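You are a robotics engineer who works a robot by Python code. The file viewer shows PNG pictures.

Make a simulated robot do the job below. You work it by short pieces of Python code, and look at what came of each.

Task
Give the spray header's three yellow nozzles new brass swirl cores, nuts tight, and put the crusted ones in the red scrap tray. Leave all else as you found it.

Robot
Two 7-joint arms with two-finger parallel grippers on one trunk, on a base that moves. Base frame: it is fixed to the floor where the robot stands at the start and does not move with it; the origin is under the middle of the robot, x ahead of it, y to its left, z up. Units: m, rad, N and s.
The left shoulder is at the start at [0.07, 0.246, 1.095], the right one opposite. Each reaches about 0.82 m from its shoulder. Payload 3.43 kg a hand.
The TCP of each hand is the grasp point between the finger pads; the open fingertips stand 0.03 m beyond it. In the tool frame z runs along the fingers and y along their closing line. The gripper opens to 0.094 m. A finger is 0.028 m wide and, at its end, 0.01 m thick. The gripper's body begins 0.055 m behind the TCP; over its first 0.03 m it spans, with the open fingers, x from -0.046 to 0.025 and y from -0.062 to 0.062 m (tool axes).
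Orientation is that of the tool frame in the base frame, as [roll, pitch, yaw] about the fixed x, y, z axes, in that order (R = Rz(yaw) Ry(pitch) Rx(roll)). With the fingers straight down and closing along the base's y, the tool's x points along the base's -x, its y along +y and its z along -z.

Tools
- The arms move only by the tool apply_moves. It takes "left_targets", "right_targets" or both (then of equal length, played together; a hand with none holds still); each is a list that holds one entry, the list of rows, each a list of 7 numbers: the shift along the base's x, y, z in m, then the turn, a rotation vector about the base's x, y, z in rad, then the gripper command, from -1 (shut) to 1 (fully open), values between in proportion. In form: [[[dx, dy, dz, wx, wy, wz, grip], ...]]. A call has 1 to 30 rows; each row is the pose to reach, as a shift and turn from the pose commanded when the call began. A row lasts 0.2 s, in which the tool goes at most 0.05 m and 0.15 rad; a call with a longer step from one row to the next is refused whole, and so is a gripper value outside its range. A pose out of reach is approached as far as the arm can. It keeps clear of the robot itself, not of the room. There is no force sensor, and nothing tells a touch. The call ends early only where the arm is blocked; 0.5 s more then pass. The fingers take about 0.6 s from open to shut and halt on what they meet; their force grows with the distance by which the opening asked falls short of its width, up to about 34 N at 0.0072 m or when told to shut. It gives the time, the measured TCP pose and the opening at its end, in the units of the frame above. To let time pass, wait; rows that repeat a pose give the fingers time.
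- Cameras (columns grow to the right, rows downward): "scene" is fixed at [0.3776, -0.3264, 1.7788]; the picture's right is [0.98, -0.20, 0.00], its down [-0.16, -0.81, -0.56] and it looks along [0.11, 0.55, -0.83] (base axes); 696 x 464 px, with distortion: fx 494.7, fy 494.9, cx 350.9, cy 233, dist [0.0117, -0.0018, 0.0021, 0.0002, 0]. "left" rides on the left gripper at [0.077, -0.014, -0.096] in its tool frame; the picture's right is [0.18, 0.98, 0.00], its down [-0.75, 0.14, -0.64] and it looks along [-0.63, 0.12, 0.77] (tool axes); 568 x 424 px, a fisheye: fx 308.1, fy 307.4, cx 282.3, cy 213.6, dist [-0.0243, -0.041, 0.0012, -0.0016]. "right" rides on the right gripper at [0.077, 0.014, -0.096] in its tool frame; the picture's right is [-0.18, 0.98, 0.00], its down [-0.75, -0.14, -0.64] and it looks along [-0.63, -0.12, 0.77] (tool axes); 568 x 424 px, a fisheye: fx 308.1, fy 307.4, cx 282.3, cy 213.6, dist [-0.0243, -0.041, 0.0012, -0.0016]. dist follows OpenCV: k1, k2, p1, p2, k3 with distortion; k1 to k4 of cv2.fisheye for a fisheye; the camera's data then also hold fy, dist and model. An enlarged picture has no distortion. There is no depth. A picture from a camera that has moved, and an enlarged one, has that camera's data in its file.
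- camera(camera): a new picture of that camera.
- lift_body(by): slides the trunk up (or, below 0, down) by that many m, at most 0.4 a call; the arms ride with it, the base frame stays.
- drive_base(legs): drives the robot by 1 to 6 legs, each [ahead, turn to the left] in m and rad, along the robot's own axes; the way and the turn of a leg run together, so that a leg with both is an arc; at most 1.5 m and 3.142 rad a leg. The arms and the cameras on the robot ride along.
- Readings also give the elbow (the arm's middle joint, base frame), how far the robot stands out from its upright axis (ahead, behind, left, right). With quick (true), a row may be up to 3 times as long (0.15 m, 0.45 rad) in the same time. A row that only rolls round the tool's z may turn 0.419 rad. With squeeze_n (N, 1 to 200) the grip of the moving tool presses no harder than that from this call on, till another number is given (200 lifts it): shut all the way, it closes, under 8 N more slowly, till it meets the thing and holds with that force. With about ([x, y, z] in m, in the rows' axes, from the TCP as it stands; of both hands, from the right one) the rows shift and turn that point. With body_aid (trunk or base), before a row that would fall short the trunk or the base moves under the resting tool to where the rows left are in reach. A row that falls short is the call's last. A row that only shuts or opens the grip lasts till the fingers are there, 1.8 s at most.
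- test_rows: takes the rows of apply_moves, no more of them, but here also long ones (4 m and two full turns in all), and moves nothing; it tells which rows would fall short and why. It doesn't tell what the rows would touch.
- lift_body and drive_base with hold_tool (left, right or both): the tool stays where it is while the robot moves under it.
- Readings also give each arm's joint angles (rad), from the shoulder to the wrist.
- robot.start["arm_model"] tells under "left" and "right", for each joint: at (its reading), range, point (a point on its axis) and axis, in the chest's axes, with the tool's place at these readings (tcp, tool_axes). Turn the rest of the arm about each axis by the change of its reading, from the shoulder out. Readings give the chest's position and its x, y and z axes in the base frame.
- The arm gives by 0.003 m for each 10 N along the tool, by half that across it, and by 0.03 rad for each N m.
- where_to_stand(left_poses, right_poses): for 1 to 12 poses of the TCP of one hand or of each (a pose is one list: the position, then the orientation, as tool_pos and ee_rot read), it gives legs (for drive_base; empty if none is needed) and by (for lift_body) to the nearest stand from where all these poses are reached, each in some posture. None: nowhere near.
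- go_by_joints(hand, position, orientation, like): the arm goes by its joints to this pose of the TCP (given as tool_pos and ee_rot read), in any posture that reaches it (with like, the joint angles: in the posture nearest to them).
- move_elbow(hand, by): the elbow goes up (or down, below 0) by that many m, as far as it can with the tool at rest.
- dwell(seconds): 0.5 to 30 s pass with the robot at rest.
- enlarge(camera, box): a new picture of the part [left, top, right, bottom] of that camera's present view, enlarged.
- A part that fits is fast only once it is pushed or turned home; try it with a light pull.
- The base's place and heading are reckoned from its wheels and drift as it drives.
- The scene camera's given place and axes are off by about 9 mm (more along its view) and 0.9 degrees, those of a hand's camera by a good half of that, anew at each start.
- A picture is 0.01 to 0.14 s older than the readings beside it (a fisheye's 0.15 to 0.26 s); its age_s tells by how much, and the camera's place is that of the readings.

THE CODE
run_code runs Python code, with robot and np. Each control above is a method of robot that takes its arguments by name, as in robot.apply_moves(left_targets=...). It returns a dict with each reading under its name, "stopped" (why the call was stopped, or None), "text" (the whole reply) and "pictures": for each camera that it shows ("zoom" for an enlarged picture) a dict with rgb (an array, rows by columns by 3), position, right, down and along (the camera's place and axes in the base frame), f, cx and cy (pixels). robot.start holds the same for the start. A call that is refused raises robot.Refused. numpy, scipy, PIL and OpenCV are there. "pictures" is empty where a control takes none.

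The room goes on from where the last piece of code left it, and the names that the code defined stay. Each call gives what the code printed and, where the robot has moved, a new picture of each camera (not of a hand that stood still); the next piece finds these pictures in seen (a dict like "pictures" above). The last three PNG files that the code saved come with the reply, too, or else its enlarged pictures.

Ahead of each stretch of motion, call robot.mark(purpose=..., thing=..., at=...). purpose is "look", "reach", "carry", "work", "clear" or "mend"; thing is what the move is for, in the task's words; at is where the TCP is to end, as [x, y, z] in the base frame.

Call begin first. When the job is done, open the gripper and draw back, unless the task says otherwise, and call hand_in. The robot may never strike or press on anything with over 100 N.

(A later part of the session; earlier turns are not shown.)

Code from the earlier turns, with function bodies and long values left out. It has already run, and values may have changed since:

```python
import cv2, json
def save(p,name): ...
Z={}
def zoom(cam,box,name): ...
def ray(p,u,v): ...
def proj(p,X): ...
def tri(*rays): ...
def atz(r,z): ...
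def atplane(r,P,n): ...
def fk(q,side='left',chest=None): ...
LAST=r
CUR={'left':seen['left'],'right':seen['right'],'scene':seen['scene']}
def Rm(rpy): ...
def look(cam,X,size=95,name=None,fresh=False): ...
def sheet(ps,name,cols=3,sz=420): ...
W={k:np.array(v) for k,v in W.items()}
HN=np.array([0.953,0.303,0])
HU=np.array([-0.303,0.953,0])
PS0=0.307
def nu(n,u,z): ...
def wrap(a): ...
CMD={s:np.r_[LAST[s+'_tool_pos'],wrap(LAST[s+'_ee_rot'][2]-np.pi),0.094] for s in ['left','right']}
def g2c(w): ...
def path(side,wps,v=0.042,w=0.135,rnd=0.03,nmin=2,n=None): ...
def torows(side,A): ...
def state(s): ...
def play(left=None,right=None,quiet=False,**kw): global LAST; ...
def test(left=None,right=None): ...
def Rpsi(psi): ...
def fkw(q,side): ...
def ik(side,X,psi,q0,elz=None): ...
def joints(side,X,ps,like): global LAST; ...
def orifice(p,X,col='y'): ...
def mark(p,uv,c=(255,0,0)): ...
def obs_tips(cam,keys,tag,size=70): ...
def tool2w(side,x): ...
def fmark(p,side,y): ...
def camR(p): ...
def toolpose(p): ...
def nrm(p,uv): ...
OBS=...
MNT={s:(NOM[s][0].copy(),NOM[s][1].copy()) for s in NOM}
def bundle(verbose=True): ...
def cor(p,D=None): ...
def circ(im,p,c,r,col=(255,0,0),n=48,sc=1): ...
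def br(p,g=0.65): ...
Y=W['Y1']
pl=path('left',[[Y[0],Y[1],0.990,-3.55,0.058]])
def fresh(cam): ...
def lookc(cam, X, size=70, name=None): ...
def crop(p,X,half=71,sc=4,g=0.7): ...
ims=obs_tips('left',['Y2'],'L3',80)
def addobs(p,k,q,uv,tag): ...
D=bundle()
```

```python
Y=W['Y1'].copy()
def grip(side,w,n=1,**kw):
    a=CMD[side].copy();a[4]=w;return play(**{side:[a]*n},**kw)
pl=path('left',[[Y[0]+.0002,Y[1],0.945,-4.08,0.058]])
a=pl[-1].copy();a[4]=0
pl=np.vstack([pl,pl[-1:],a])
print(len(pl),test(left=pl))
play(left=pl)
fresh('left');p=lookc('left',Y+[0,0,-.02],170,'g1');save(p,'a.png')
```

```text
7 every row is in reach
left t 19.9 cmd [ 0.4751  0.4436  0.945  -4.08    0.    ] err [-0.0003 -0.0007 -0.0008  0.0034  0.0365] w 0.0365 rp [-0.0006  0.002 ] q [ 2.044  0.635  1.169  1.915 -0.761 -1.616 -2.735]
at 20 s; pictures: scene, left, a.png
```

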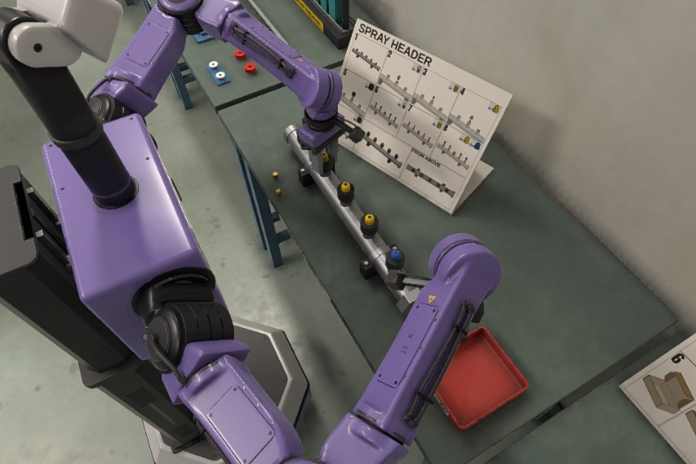

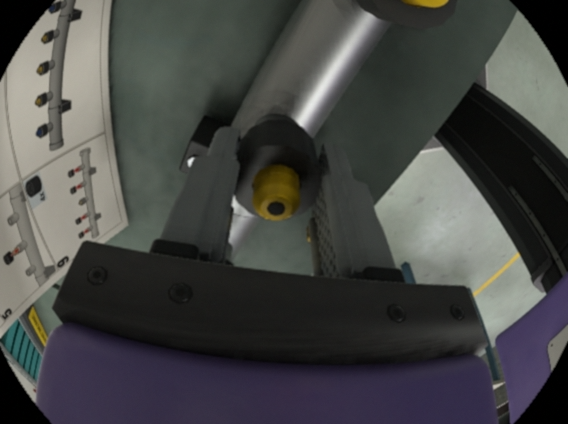

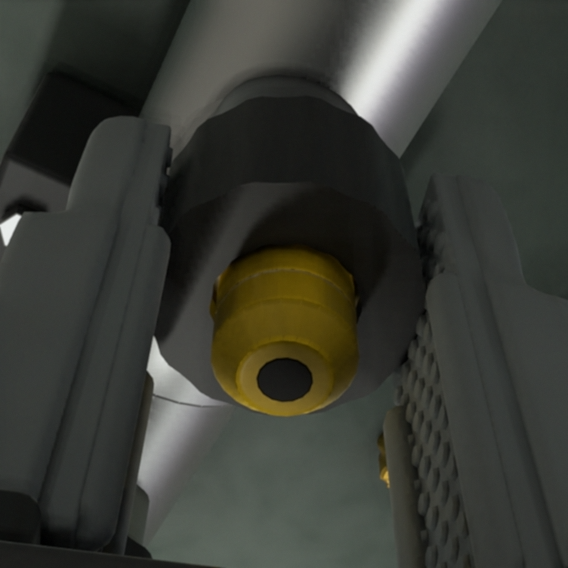

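```python
def roll(side,d,steps=(0.1,0.2,0.3),mx=0.4,dz=0):
    c=CMD[side].copy();s=np.sign(d);t=[];a=0;i=0
    while a<abs(d)-1e-9:
        a=min(abs(d),a+(steps[i] if i<len(steps) else mx));t.append(a);i+=1
    return np.array([c+[0,0,dz*x/abs(d),s*x,0] for x in t])
def tipin(name,size=170):
    fresh('left');p=lookc('left',tool2w('left',[0,0,0.015]),size,name);q=cor(p)
    uv=orifice(p,tool2w('left',[0,0,-0.006]))
    if uv is not None:
        m=np.r_[nrm(p,uv),1];d=MNT['left'][1]@m;o=MNT['left'][0]
        t=-(o[:2]@d[:2])/(d[:2]@d[:2]);print(name,'orifice',uv,'on-axis tool',(o+t*d)*1000)
    return p
p0=tipin('g1')
print(test(left=roll('left',2.8,dz=0.001)))
robot.mark(purpose='work',thing='nut of the first yellow nozzle',at=CMD['left'][:3].tolist())
play(left=roll('left',2.8))
p1=tipin('g2');sheet([br(p0),br(p1)],'a.png',2,568)
```

```text
g1 orifice [277.6241 389.1582] on-axis tool [-0.0013 -0.0079 -5.6113]
every row is in reach
left t 22.3 cmd [ 0.4751  0.4436  0.945  -1.28    0.    ] err [-0.0014  0.0007  0.0005 -0.0026  0.0365] w 0.0365 rp [-0.0026  0.004 ] q [ 2.517  0.295  0.627  1.92  -0.414 -1.112 -0.408]
g2 orifice [287.7393 392.5162] on-axis tool [-0.0199 -0.1179 -4.921 ]
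at 22 s; pictures: scene, left, a.png
```

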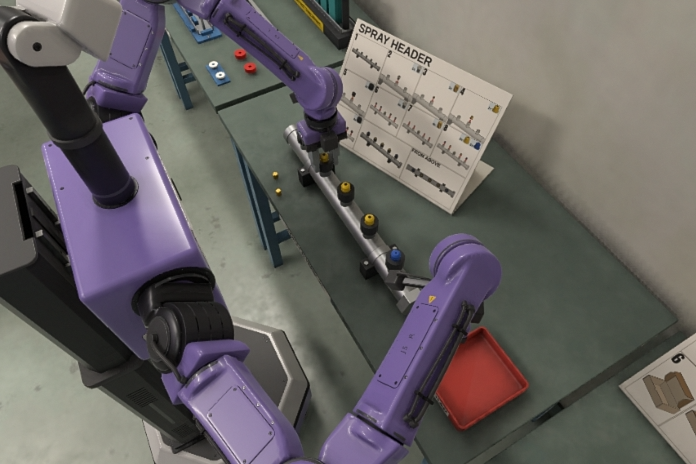

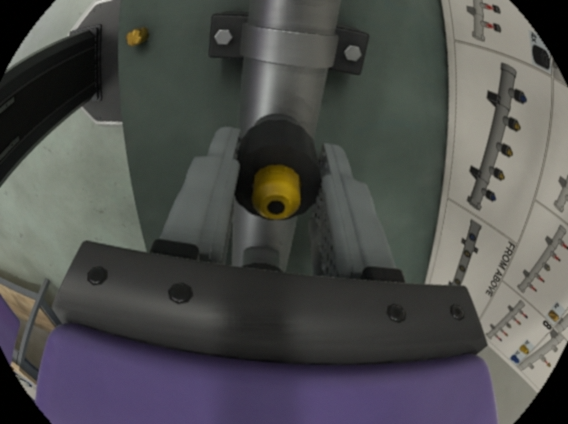

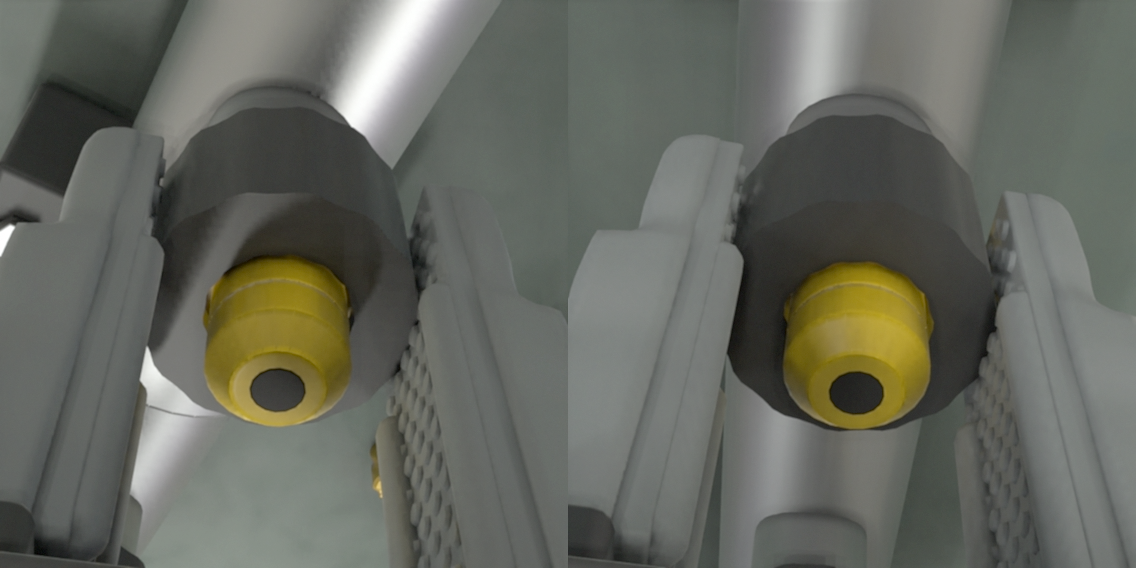

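```python
BOX=[195,100,355,260]
def tipin(name,box=BOX):
    r=robot.enlarge(camera='left',box=box);p=r['pictures']['zoom'];cam='left'
    p['side']=cam;p['tp']=np.array(LAST[cam+'_tool_pos']);p['tr']=np.array(LAST[cam+'_ee_rot']);Z[name]=p
    uv=orifice(p,tool2w('left',[0,0,-0.003]))
    if uv is not None:
        m=np.r_[nrm(p,uv),1];d=MNT['left'][1]@m;o=MNT['left'][0]
        t=-(o[:2]@d[:2])/(d[:2]@d[:2]);p['tipz']=(o+t*d);print(name,'orifice',uv,'on-axis tool',(o+t*d)*1000)
    return p
for d in [3.2,3.6,4.0]: print(d,test(left=roll('left',d,dz=0.003)))
```

```text
3.2 every row is in reach
3.6 every row is in reach
4.0 every row is in reach
at 22 s; pictures: scene
```

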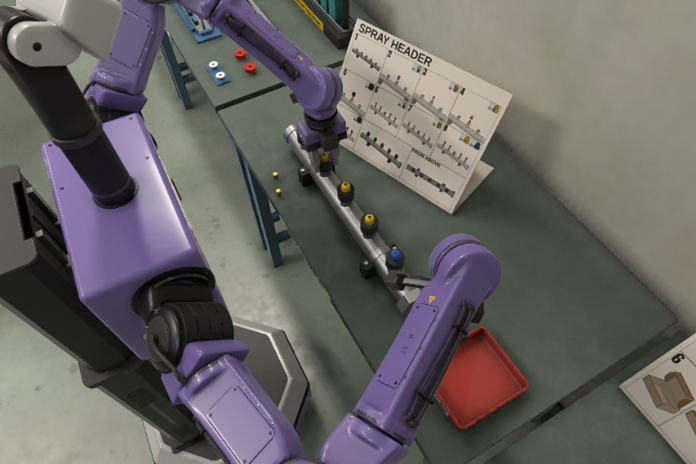

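```python
play(left=roll('left',1.6,steps=(0.2,),dz=0.0028))
p0=tipin('g3')
if p0['tipz'][2]<-0.0030:
    play(left=roll('left',1.7,steps=(0.2,),dz=0.0008))
p1=tipin('g4');sheet([br(p0),br(p1)],'a.png',2,568)
```

```text
left t 23.8 cmd [0.4751 0.4436 0.9478 0.32   0.    ] err [-0.0012  0.0001 -0.001  -0.0014  0.0365] w 0.0365 rp [0.0006 0.001 ] q [ 2.716 -0.066  0.37   1.916  0.115 -0.941  0.719]
g3 orifice [291.9727 384.8406] on-axis tool [-0.0066 -0.0391 -4.382 ]
left t 25.3 cmd [0.4751 0.4436 0.9486 2.02   0.    ] err [-0.0012  0.0001 -0.0013  0.0036  0.0365] w 0.0365 rp [-0.0026  0.    ] q [ 2.758 -0.178  0.304  1.916  0.311 -0.941  2.274]
g4 orifice [291.8593 381.4349] on-axis tool [-0.01   -0.0587 -3.7426]
at 25 s; pictures: scene, left, a.png
```

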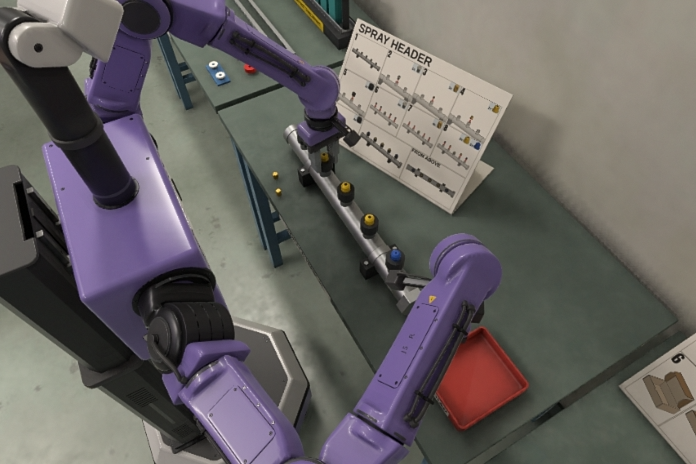

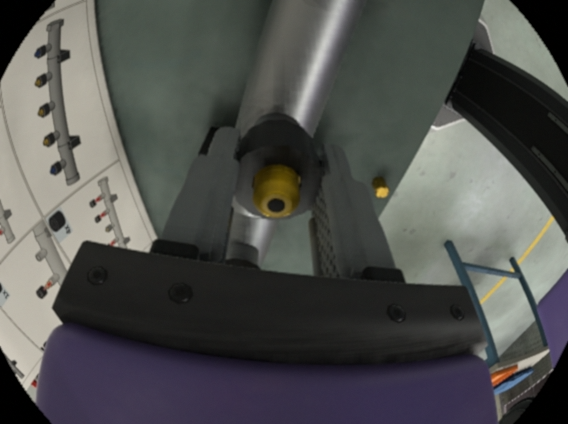

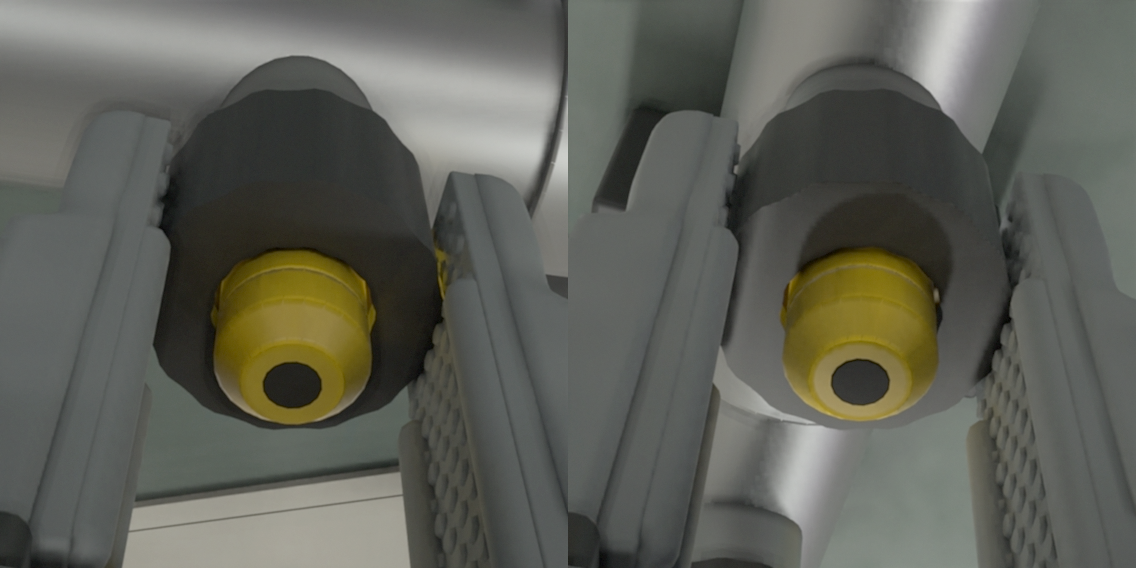

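```python
print(test(left=roll('left',0.62,steps=(0.2,),dz=0.0002)))
play(left=roll('left',0.62,steps=(0.2,),dz=0.0002))
p0=tipin('g5')
```

```text
every row is in reach
left t 26.4 cmd [0.4751 0.4436 0.9488 2.64   0.    ] err [ 0.0004  0.0001 -0.0022  0.0046  0.0365] w 0.0365 rp [-0.0026  0.    ] q [ 2.784 -0.278  0.25   1.915  0.478 -0.955  2.773]
g5 orifice [291.6464 380.5281] on-axis tool [-0.0144 -0.085  -3.572 ]
at 26 s; pictures: scene, left, 091_zoom.png
```

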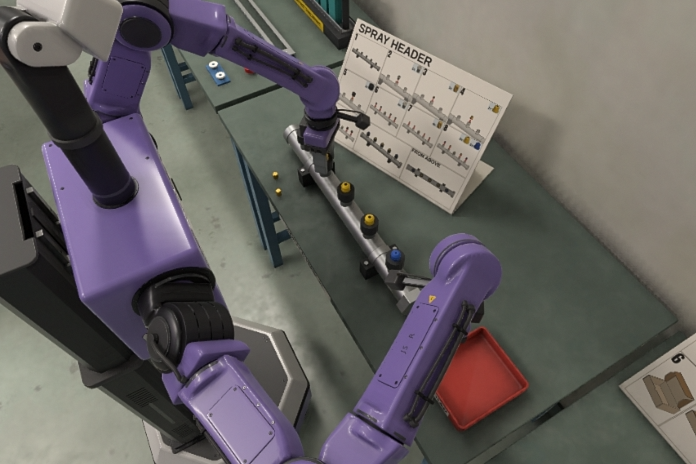

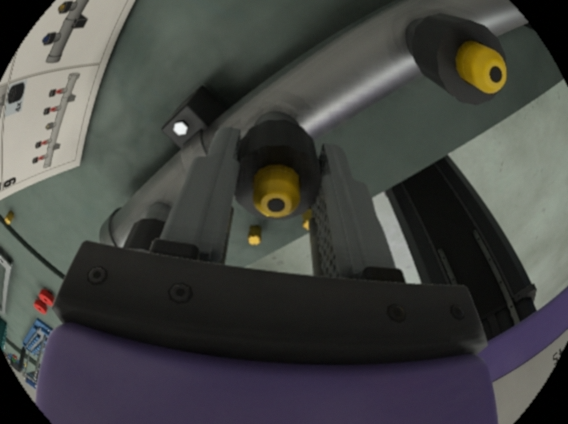

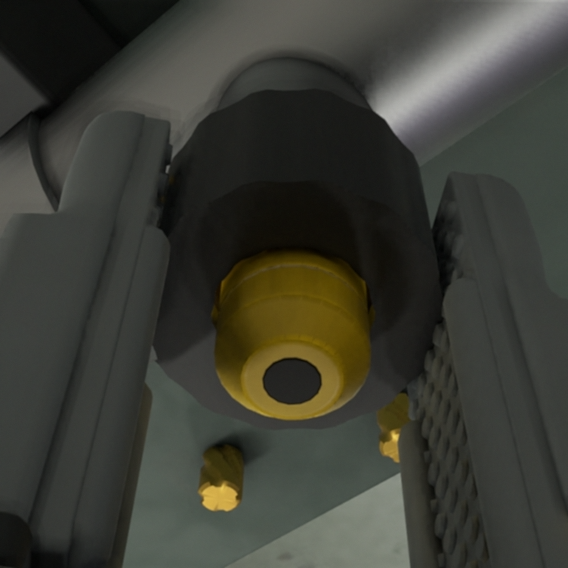

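```python
def regrip(side,d,z,wopen=0.052,xy=None):
    c=CMD[side].copy();c[4]=wopen;c0=c.copy()
    old=CMD[side].copy();c[2]=z
    if xy is not None: c[:2]=xy
    CMD[side]=c;R_=roll(side,d,steps=(0.2,),mx=0.41);CMD[side]=old
    R_[0,:3]=(c0[:3]+c[:3])/2
    e=R_[-1].copy();e[4]=0
    return np.vstack([c0,R_,R_[-1:],e])
pl=regrip('left',-6.675,0.947)
print(len(pl),test(left=pl))
play(left=pl)
p0=tipin('g6')
TURN=6.72
z0=p0['tipz'][2];zc0=CMD['left'][2]
for i,d in enumerate([1.57,1.57,1.57,1.57]):
    play(left=roll('left',d,steps=(0.2,),dz=0.0005+(0.0022 if i==0 else 0)));TURN+=d
    p1=tipin('g7');rise=p1['tipz'][2]-z0;exp=(TURN-6.72)/2/np.pi*0.002
    print('turns',TURN/2/np.pi,'rise',rise,'thread',exp,'cmd',CMD['left'][2]-zc0)
    if rise-exp>0.0009: print('free');break
sheet([br(p0),br(p1)],'a.png',2,568)
```

```text
20 every row is in reach
left t 31.3 cmd [ 0.4751  0.4436  0.947  -4.035   0.    ] err [ 0.0007 -0.0002 -0.0001 -0.0016  0.0369] w 0.0369 rp [-0.0036  0.001 ] q [ 1.806  0.686  1.429  1.911 -0.812 -1.841 -2.55 ]
g6 orifice [291.6372 381.9323] on-axis tool [-0.0141 -0.0833 -3.8371]
left t 32.9 cmd [ 0.4751  0.4436  0.9497 -2.465   0.    ] err [ 0.0001  0.0005 -0.0022 -0.0026  0.0369] w 0.0369 rp [-0.0036  0.002 ] q [ 2.08   0.627  1.134  1.916 -0.749 -1.583 -1.147]
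g7 orifice [291.1842 379.5018] on-axis tool [-0.0237 -0.1405 -3.3794]
turns 1.3193944782318123 rise 0.0004576559463043556 thread 0.0004997465213085511 cmd 0.0027000000000000357
left t 34.4 cmd [ 0.4751  0.4436  0.9502 -0.895   0.    ] err [-0.0005  0.0003 -0.0023  0.0084  0.0369] w 0.0369 rp [-0.0026  0.002 ] q [ 2.363  0.466  0.824  1.918 -0.595 -1.306  0.206]
g7 orifice [291.1764 377.0367] on-axis tool [-0.0246 -0.1464 -2.9108]
turns 1.569267738886088 rise 0.0009262609537518535 thread 0.0009994930426171027 cmd 0.0031999999999999806
left t 36.0 cmd [0.4751 0.4436 0.9507 0.675  0.    ] err [ 0.0001 -0.0003 -0.002   0.0076  0.0369] w 0.0369 rp [-0.0036 -0.001 ] q [ 2.611  0.159  0.518  1.913 -0.222 -1.035  1.384]
g7 orifice [291.8171 373.7736] on-axis tool [-0.0133 -0.0786 -2.2837]
turns 1.8191409995403638 rise 0.0015533909407305924 thread 0.001499239563925654 cmd 0.0036999999999999256
left t 37.5 cmd [0.4751 0.4436 0.9512 2.245  0.    ] err [-0.0001 -0.0011 -0.0019  0.0056  0.0369] w 0.0369 rp [-0.0046 -0.002 ] q [ 2.763 -0.178  0.302  1.913  0.321 -0.951  2.498]
g7 orifice [291.7983 370.826 ] on-axis tool [-0.0147 -0.0867 -1.715 ]
turns 2.0690142601946393 rise 0.0021220695750327756 thread 0.0019989860852342054 cmd 0.0041999999999998705
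at 37 s; pictures: scene, left, a.png
```

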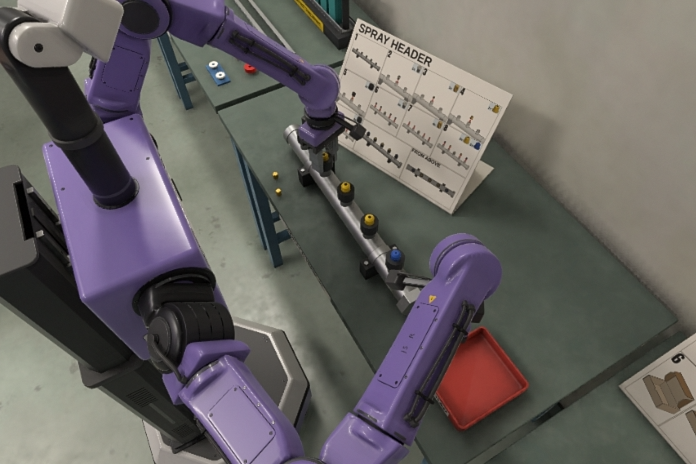

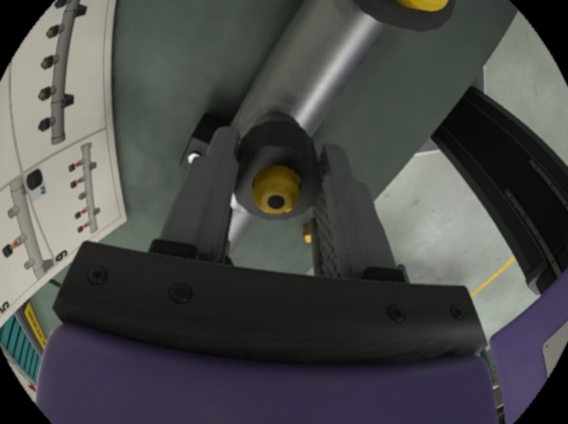

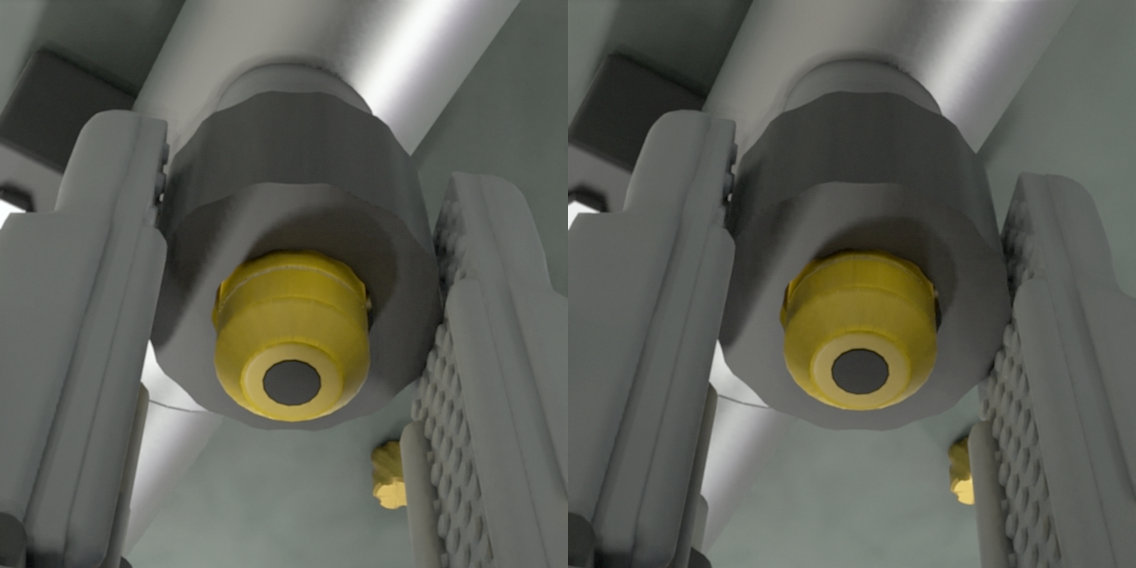

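```python
pl=regrip('left',-6.283,0.949)
play(left=pl)
p0=tipin('g8');T0=TURN
z0=p0['tipz'][2];zc0=CMD['left'][2]
for i,d in enumerate([1.57,1.57,1.57,1.57]):
    play(left=roll('left',d,steps=(0.2,),dz=0.0005+(0.0025 if i==0 else 0)));TURN+=d
    p1=tipin('g9');rise=p1['tipz'][2]-z0;exp=(TURN-T0)/2/np.pi*0.002
    print('turns',TURN/2/np.pi,'rise',rise,'thread',exp,'cmd',CMD['left'][2]-zc0)
    if rise-exp>0.0009: print('free');break
sheet([br(p0),br(p1)],'a.png',2,568)
```

```text
left t 42.6 cmd [ 0.4751  0.4436  0.949  -4.038   0.    ] err [-0.0005 -0.0006  0.0007  0.0004  0.0369] w 0.0369 rp [0.0016 0.    ] q [ 1.829  0.689  1.415  1.916 -0.805 -1.833 -2.559]
g8 orifice [292.2345 364.1558] on-axis tool [-0.0083 -0.0488 -0.4109]
left t 44.2 cmd [ 0.4751  0.4436  0.952  -2.468   0.    ] err [-0.0006 -0.0007 -0.003   0.0024  0.0369] w 0.0369 rp [0.0026 0.003 ] q [ 2.084  0.623  1.138  1.911 -0.737 -1.599 -1.14 ]
g9 orifice [291.4626 361.9529] on-axis tool [-0.0243 -0.1442  0.0212]
turns 2.3188875208489153 rise 0.00043208204410323525 thread 0.0004997465213085515 cmd 0.0030000000000000027
left t 45.7 cmd [ 0.4751  0.4436  0.9525 -0.898   0.    ] err [-0.0003 -0.0007 -0.003   0.0034  0.0369] w 0.0369 rp [0.0056 0.    ] q [ 2.358  0.468  0.829  1.909 -0.585 -1.319  0.197]
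g9 orifice [291.2553 359.4711] on-axis tool [-0.0292 -0.174   0.5133]
turns 2.5687607815031908 rise 0.0009241545412328606 thread 0.000999493042617103 cmd 0.0034999999999999476
left t 47.2 cmd [0.4751 0.4436 0.953  0.672  0.    ] err [-0.0005  0.0003 -0.0033  0.0016  0.0369] w 0.0369 rp [ 0.0036 -0.001 ] q [ 2.613  0.173  0.525  1.916 -0.232 -1.038  1.382]
g9 orifice [291.9147 356.3973] on-axis tool [-0.0173 -0.1022  1.1308]
turns 2.8186340421574667 rise 0.0015416353276790917 thread 0.0014992395639256545 cmd 0.0039999999999998925
left t 48.7 cmd [0.4751 0.4436 0.9535 2.242  0.    ] err [0.0006 0.0004 0.0006 0.0006 0.0367] w 0.0367 rp [ 0.0006 -0.001 ] q [ 2.768 -0.173  0.304  1.911  0.318 -0.962  2.496]
g9 orifice [297.1053 344.1709] on-axis tool [0.0885 0.4985 3.6388]
turns 3.068507302811742 rise 0.004049661246670722 thread 0.001998986085234206 cmd 0.0044999999999998375
free
at 49 s; pictures: scene, left, a.png
```

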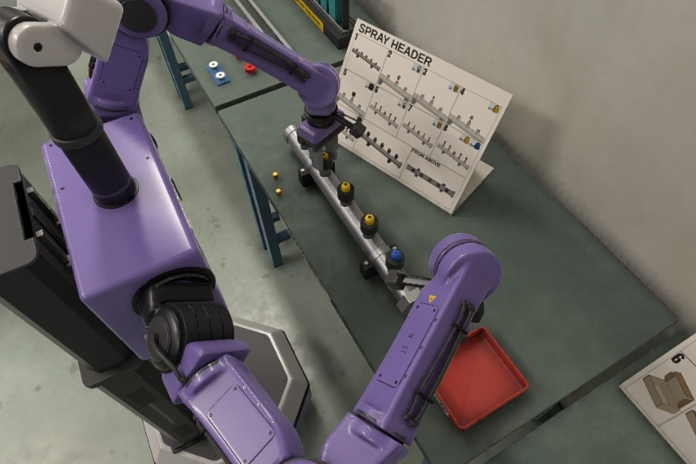

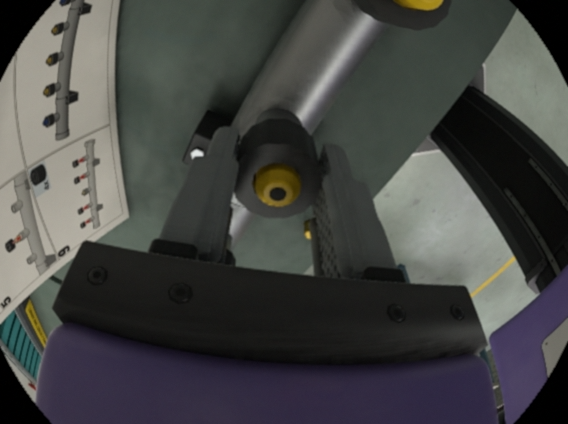

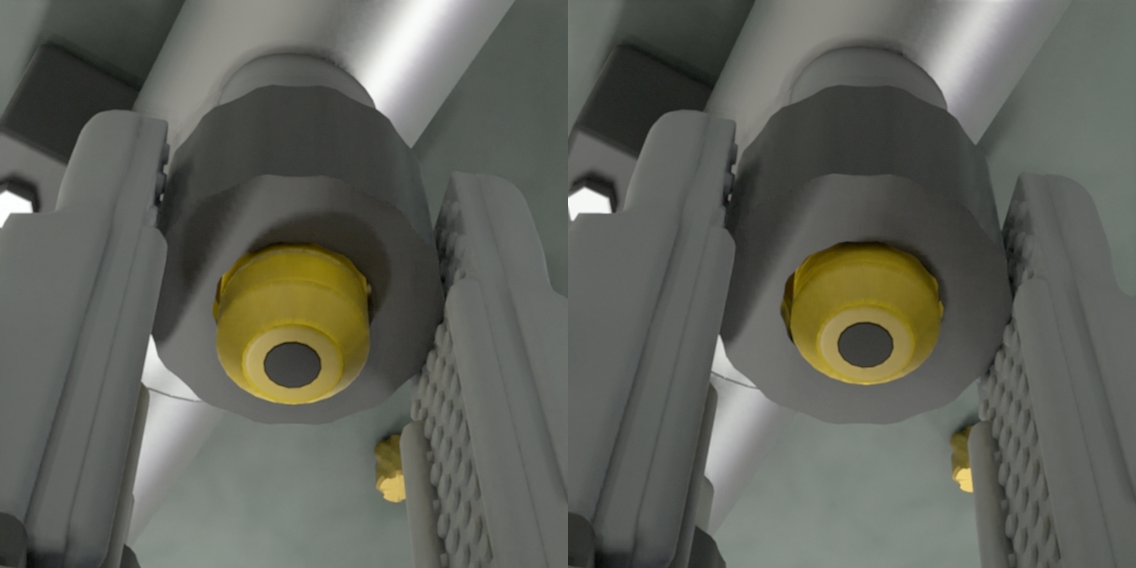

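```python
p=cor(Z['L3Y2'],D['L3'])
for uv in [(190,567),(567,389)]:
    X=atz(ray(p,*uv),0.819);print(X,X@HN,X@HU)
for k in W: print(k,W[k]@HN,W[k]@HU)
NUTP=nu(.497,.17,0);TIPP=nu(.497,.245,0)
robot.mark(purpose='carry',thing='nut of the first yellow nozzle',at=[NUTP[0],NUTP[1],0.856])
c=CMD['left'].copy();c[2]=0.998
play(left=path('left',[c],v=0.012))
p1=tipin('g10');save(dict(rgb=br(p1)),'a.png')
ps=look('scene',W['Y1'],90);save(ps,'b.png')
```

```text
[0.4015 0.2635 0.819 ] 0.46249537876699937 0.1294408759689631
[0.4311 0.1782 0.819 ] 0.4647907341251909 0.03918997630973972
B0 0.5839220990627105 0.3790946231443631
Y1 0.5869588913055458 0.2788251049722548
Y2 0.5896379153238082 0.1785112613613717
Y3 0.584024 0.07612300000000001
B4 0.5853103 -0.023133500000000005
A 0.47828382925469276 0.323409711605865
B 0.49306890554795557 0.37644588631770587
C 0.7188750845066813 0.6501593351605527
left t 50.1 cmd [0.4751 0.4436 0.998  2.242  0.    ] err [-0.0011 -0.0001  0.0002 -0.0024  0.0367] w 0.0367 rp [-0.0016 -0.002 ] q [ 2.857 -0.147  0.312  1.883  0.36  -1.103  2.538]
at 50 s; pictures: scene, left, a.png, b.png
```

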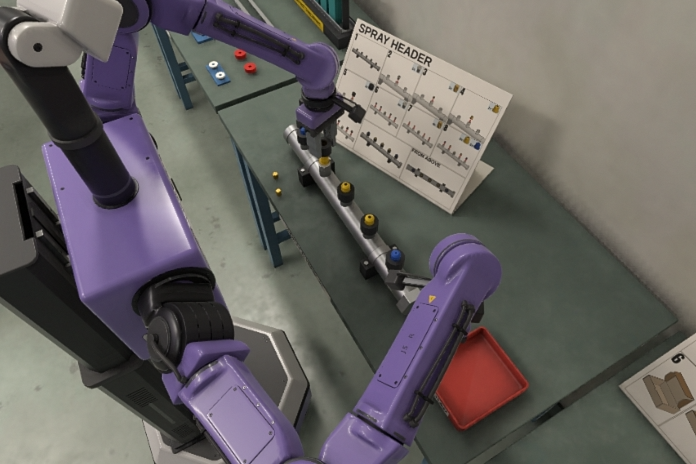

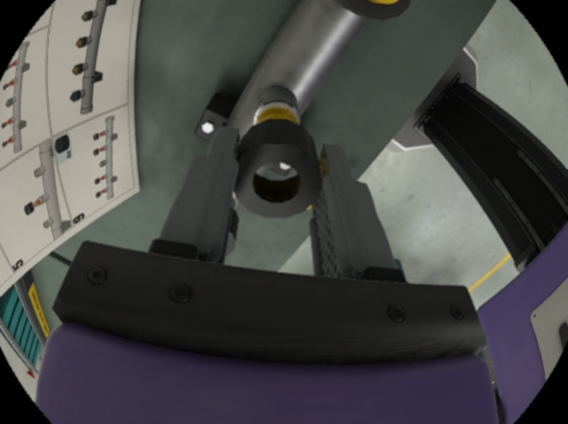

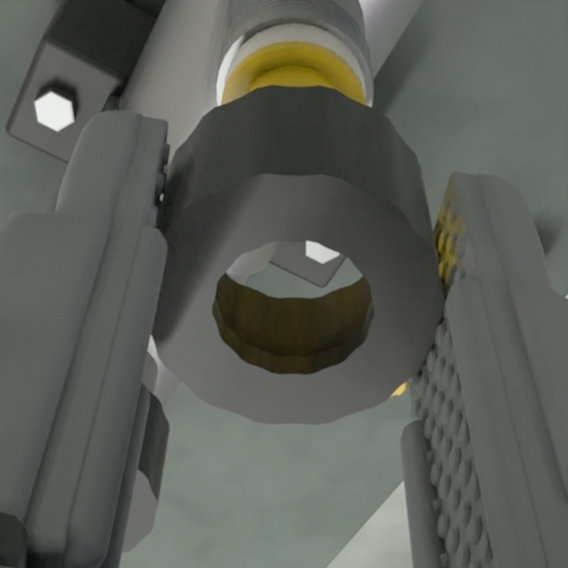

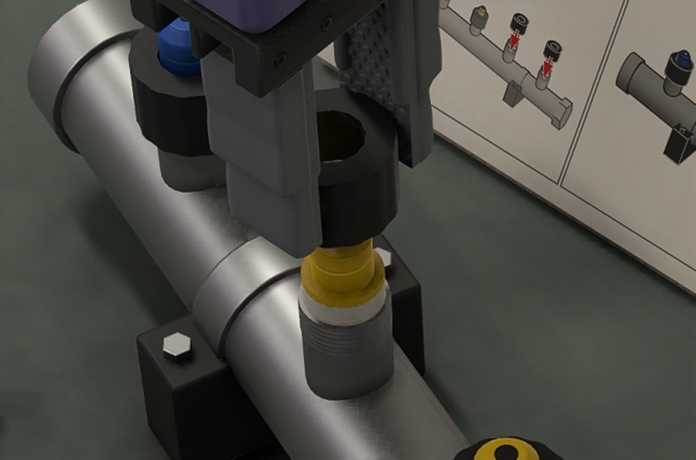

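```python
NUTP=nu(.502,.17,0);TIPP=nu(.500,.245,0)
def P(xy,z,ps,w): return np.r_[xy[0],xy[1],z,ps,w]
pl=path('left',[P(nu(.507,.185,0),1.0,0.55,0),P(NUTP,0.93,PS0,0),P(NUTP,0.866,PS0,0)],w=0.145)
pl=np.vstack([pl,P(NUTP,0.859,PS0,0),P(NUTP,0.8555,PS0,0),P(NUTP,0.8535,PS0,0)])
print(len(pl),test(left=pl))
```

```text
19 every row is in reach
at 50 s; pictures: scene
```

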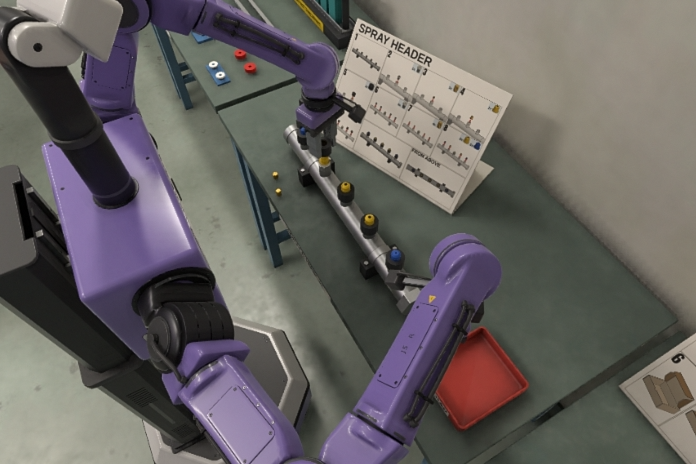

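```python
play(left=pl)
p1=tipin('g11')
ps=look('scene',np.r_[NUTP[:2],.86],110);save(ps,'b.png')
sheet([br(Z['g10']),br(p1)],'a.png',2,568)
print(toolpose(p1)[0])
```

```text
left t 54.2 cmd [0.4269 0.3141 0.8535 0.307  0.    ] err [-0.0008  0.0005  0.004   0.0016  0.0367] w 0.0367 rp [0.0006 0.    ] q [ 2.457 -0.129  0.717  1.988 -0.419 -0.733  1.358]
[0.4265 0.3137 0.8564]
at 54 s; pictures: scene, left, b.png, a.png
```

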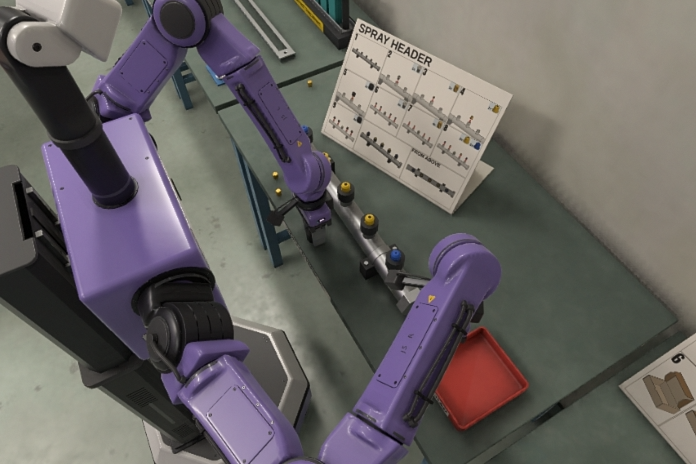

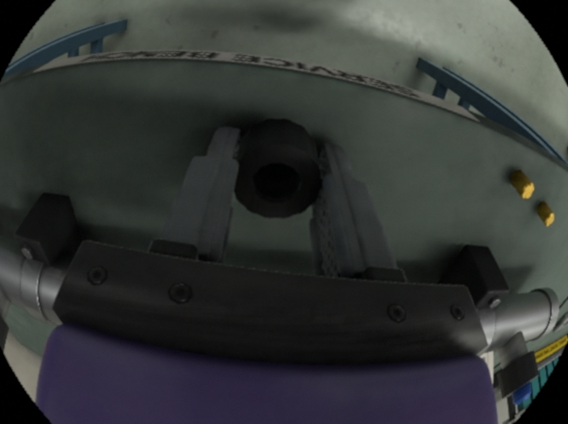

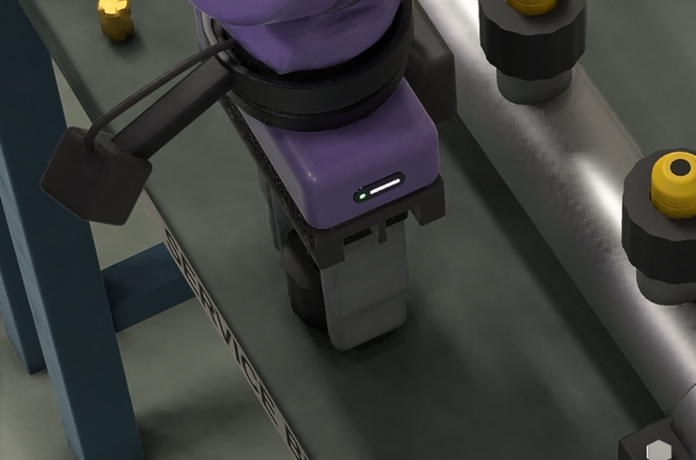

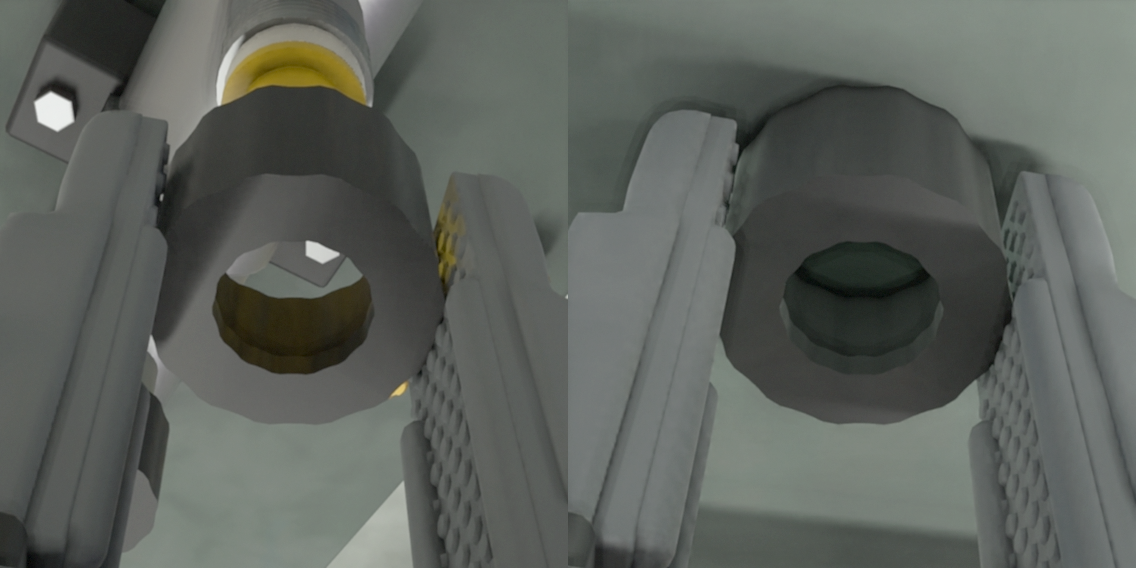

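```python
NUTZ=0.856;ZB=0.8203
robot.mark(purpose='reach',thing='tip of the first yellow nozzle',at=[Y[0],Y[1],0.965])
AX={'Y1':np.array([0.4750,0.4436])}
a=CMD['left'].copy();a[2]=0.855;a[4]=0.05
old=CMD['left'].copy();CMD['left']=a
pl=path('left',[P(NUTP,0.90,PS0,0.05),P(nu(.515,.19,0),0.995,PS0,0.045),P(AX['Y1'],0.997,PS0,0.038)],rnd=0.04);CMD['left']=old
pl=np.vstack([a,a,pl]);print(len(pl))
play(left=pl)
fresh('left');p=lookc('left',W['Y1']+[0,0,-.02],100,'L4Y1');uv=orifice(p,W['Y1']);q=cor(p);print(uv,proj(q,W['Y1']),atz(ray(q,*uv),W['Y1'][2]),toolpose(p)[2])
im=br(p);c=atz(ray(q,*uv),W['Y1'][2])
circ(im,q,c+[0,0,-.022],.0125);circ(im,q,c+[0,0,-.025],.013,(0,255,0));circ(im,q,c+[0,0,-.029],.0135,(0,0,255))
sheet([br(p),im],'a.png',2,568)
```

```text
9
left t 56.5 cmd [0.475  0.4436 0.997  0.307  0.038 ] err [-0.0007  0.0009  0.0012 -0.0024 -0.0003] w 0.0377 rp [ 0.0046 -0.002 ] q [ 2.628  0.297  0.637  1.883 -0.255 -1.25   1.152]
[285.1896 395.3394] [281.2024 386.2333] [0.4756 0.4444 0.9506] [ 0.0002 -0.0027 -0.0007]
at 56 s; pictures: scene, left, a.png
```

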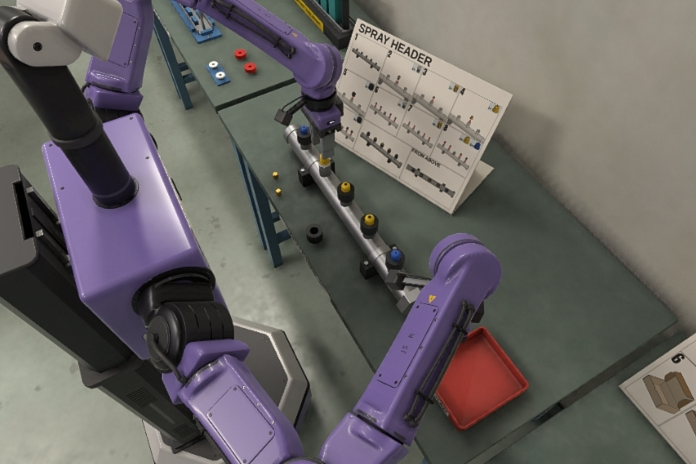

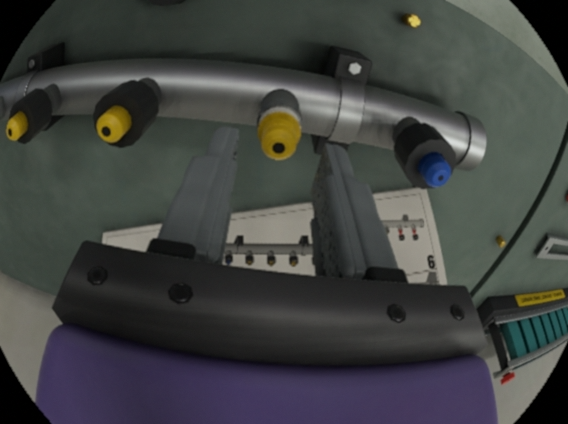

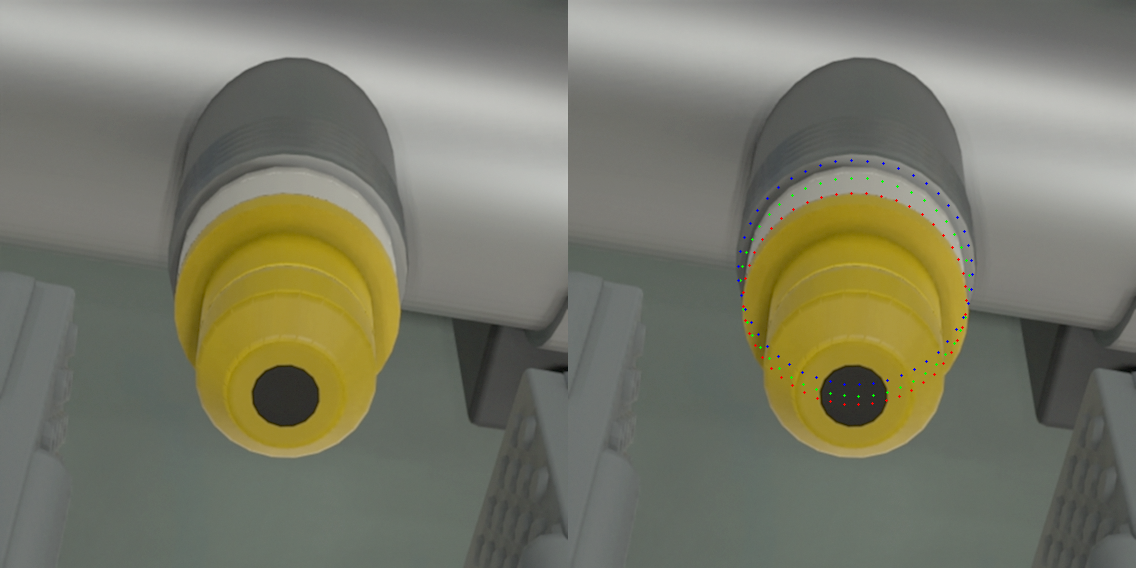

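```python
def intool(p,uv,zt):
    s=p['side'];d=MNT[s][1]@np.r_[nrm(p,uv),1];o=MNT[s][0];return o+d*(zt-o[2])/d[2]
def t2w_delta(side,x): return (Rpsi(CMD[side][3])@np.r_[x[0],x[1],0])[:2]
x=intool(p,uv,CMD['left'][2]-W['Y1'][2]);print('tip in tool',x*1000,t2w_delta('left',x)*1000)
# noise of the two kinds of reading against the command
OBS.append((p,'Y1',uv,'L4'))
ims=obs_tips('left',['Y2','Y3','B0'],'L4',70)
D=bundle()
xy=AX['Y1']+t2w_delta('left',x)*0.7
pl=path('left',[P(xy,0.9638,PS0,0.036)],v=0.015)
play(left=np.vstack([pl,pl[-1:],P(xy,0.9638,PS0,0.013)]))
p0=tipin('t1');save(dict(rgb=br(p0)),'a.png')
```

```text
tip in tool [-1.2029  0.94   46.4029] [0.8626 1.2596]
Y2 [293.0704 272.4524] [330.7334 315.0976]
Y3 [193.1922 296.0349] [148.7674 290.0658]
B0 [227.6953 279.1771] [246.6099 303.8647]
L2 Y1 0.16 | L2 Y2 0.34 | R1 Y1 0.17 | R1 Y2 0.17 | R1 B0 0.23 | L1 Y1 0.38 | L1 B0 0.22 | L2 A 0.35 | R1 A 0.23 | R1 B 0.3 | R1 C 0.38 | L1 A 0.35 | L1 B 0.44 | L1 C 0.29 | L3 Y1 0.05 | L3 Y2 0.13 | L3 A 0.4 | L3 B 0.22 | L3 C 0.57 | L4 Y1 0.03 | L4 Y2 0.06 | L4 Y3 0.0 | L4 B0 0.09 | f l 0.18 | f l 0.16 | f l 0.19 | f l 0.08 | f r 0.33 | f r 0.47 | f r 0.36 | f r 0.44 | 
cost 41.83976083801486
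mount mm/mrad [-4.424   1.338  -0.6173 -3.1169  4.3818 -8.1734 -6.2831  1.7816 12.3967
 -2.2862  3.9533 13.7525  0.2911  0.4828 -0.1159] sd [0.4041 0.2597 0.7106 1.0331 1.3653 1.4251 0.5381 0.3373 0.7281 1.7619
 2.3474 1.6103 0.1137 0.2556 0.3961]
A [0.358  0.4533 0.8357] [0.3649 0.3105 0.8626]
B [0.356  0.5083 0.8357] [0.3821 0.3384 0.8604]
B0 [0.4419 0.5385 0.951 ] [0.3271 0.3809 0.7186]
C [0.488  0.8377 0.8359] [0.627  0.6997 0.8798]
Y1 [0.475  0.4438 0.9509] [0.2858 0.2663 0.6882]
Y2 [0.5081 0.3491 0.9508] [0.3684 0.3795 0.69  ]
Y3 [0.5407 0.2547 0.9509] [0.5888 0.684  0.7082]
left t 59.0 cmd [0.4756 0.4445 0.9638 0.307  0.013 ] err [-0.0007  0.0001  0.     -0.0014  0.0049] w 0.0179 rp [-0.0016 -0.003 ] q [ 2.564  0.279  0.618  1.902 -0.337 -1.154  1.15 ]
t1 orifice [295.9609 295.4386] on-axis tool [ 0.0487  0.2784 14.4113]
at 59 s; pictures: scene, left, a.png
```

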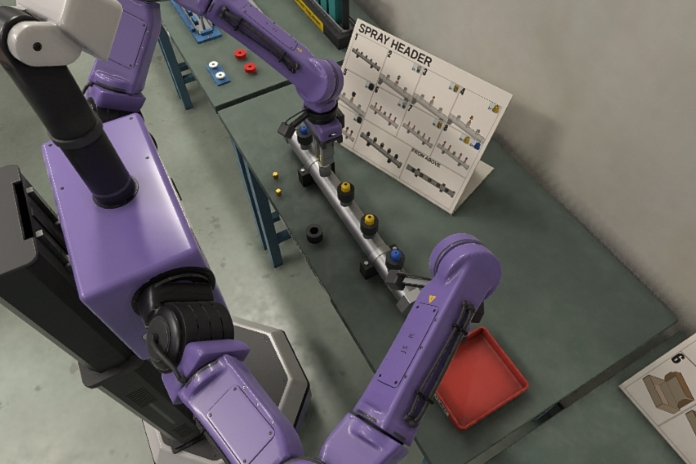

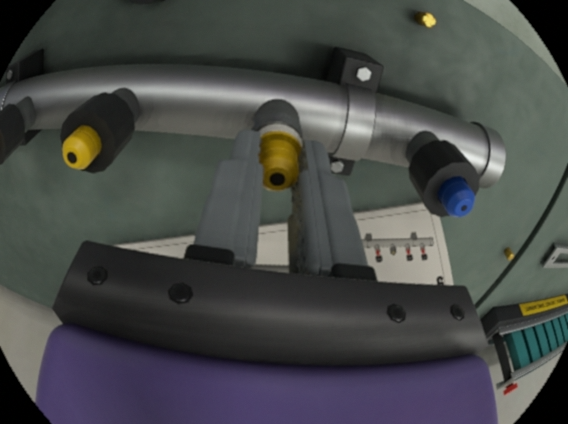

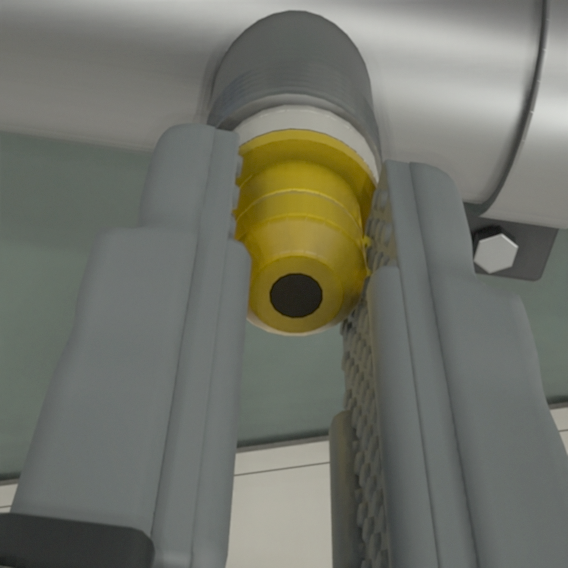

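```python
TIPG=CMD['left'].copy()
robot.mark(purpose='carry',thing='tip of the first yellow nozzle',at=[TIPP[0],TIPP[1],0.856])
c=CMD['left'].copy();c[2]=1.003
play(left=path('left',[c],v=0.012))
p1=tipin('t2');
fresh('left');p=lookc('left',W['Y1']+[0,0,-.02],90,'L5Y1')
sheet([br(p1),br(p)],'a.png',2,568)
ps=look('scene',W['Y1'],90);save(ps,'b.png')
```

```text
left t 60.5 cmd [0.4756 0.4445 1.003  0.307  0.013 ] err [ 0.0017 -0.0011  0.0003 -0.0014  0.0049] w 0.0179 rp [-0.0016 -0.003 ] q [ 2.625  0.307  0.649  1.868 -0.255 -1.279  1.166]
at 61 s; pictures: scene, left, a.png, b.png
```

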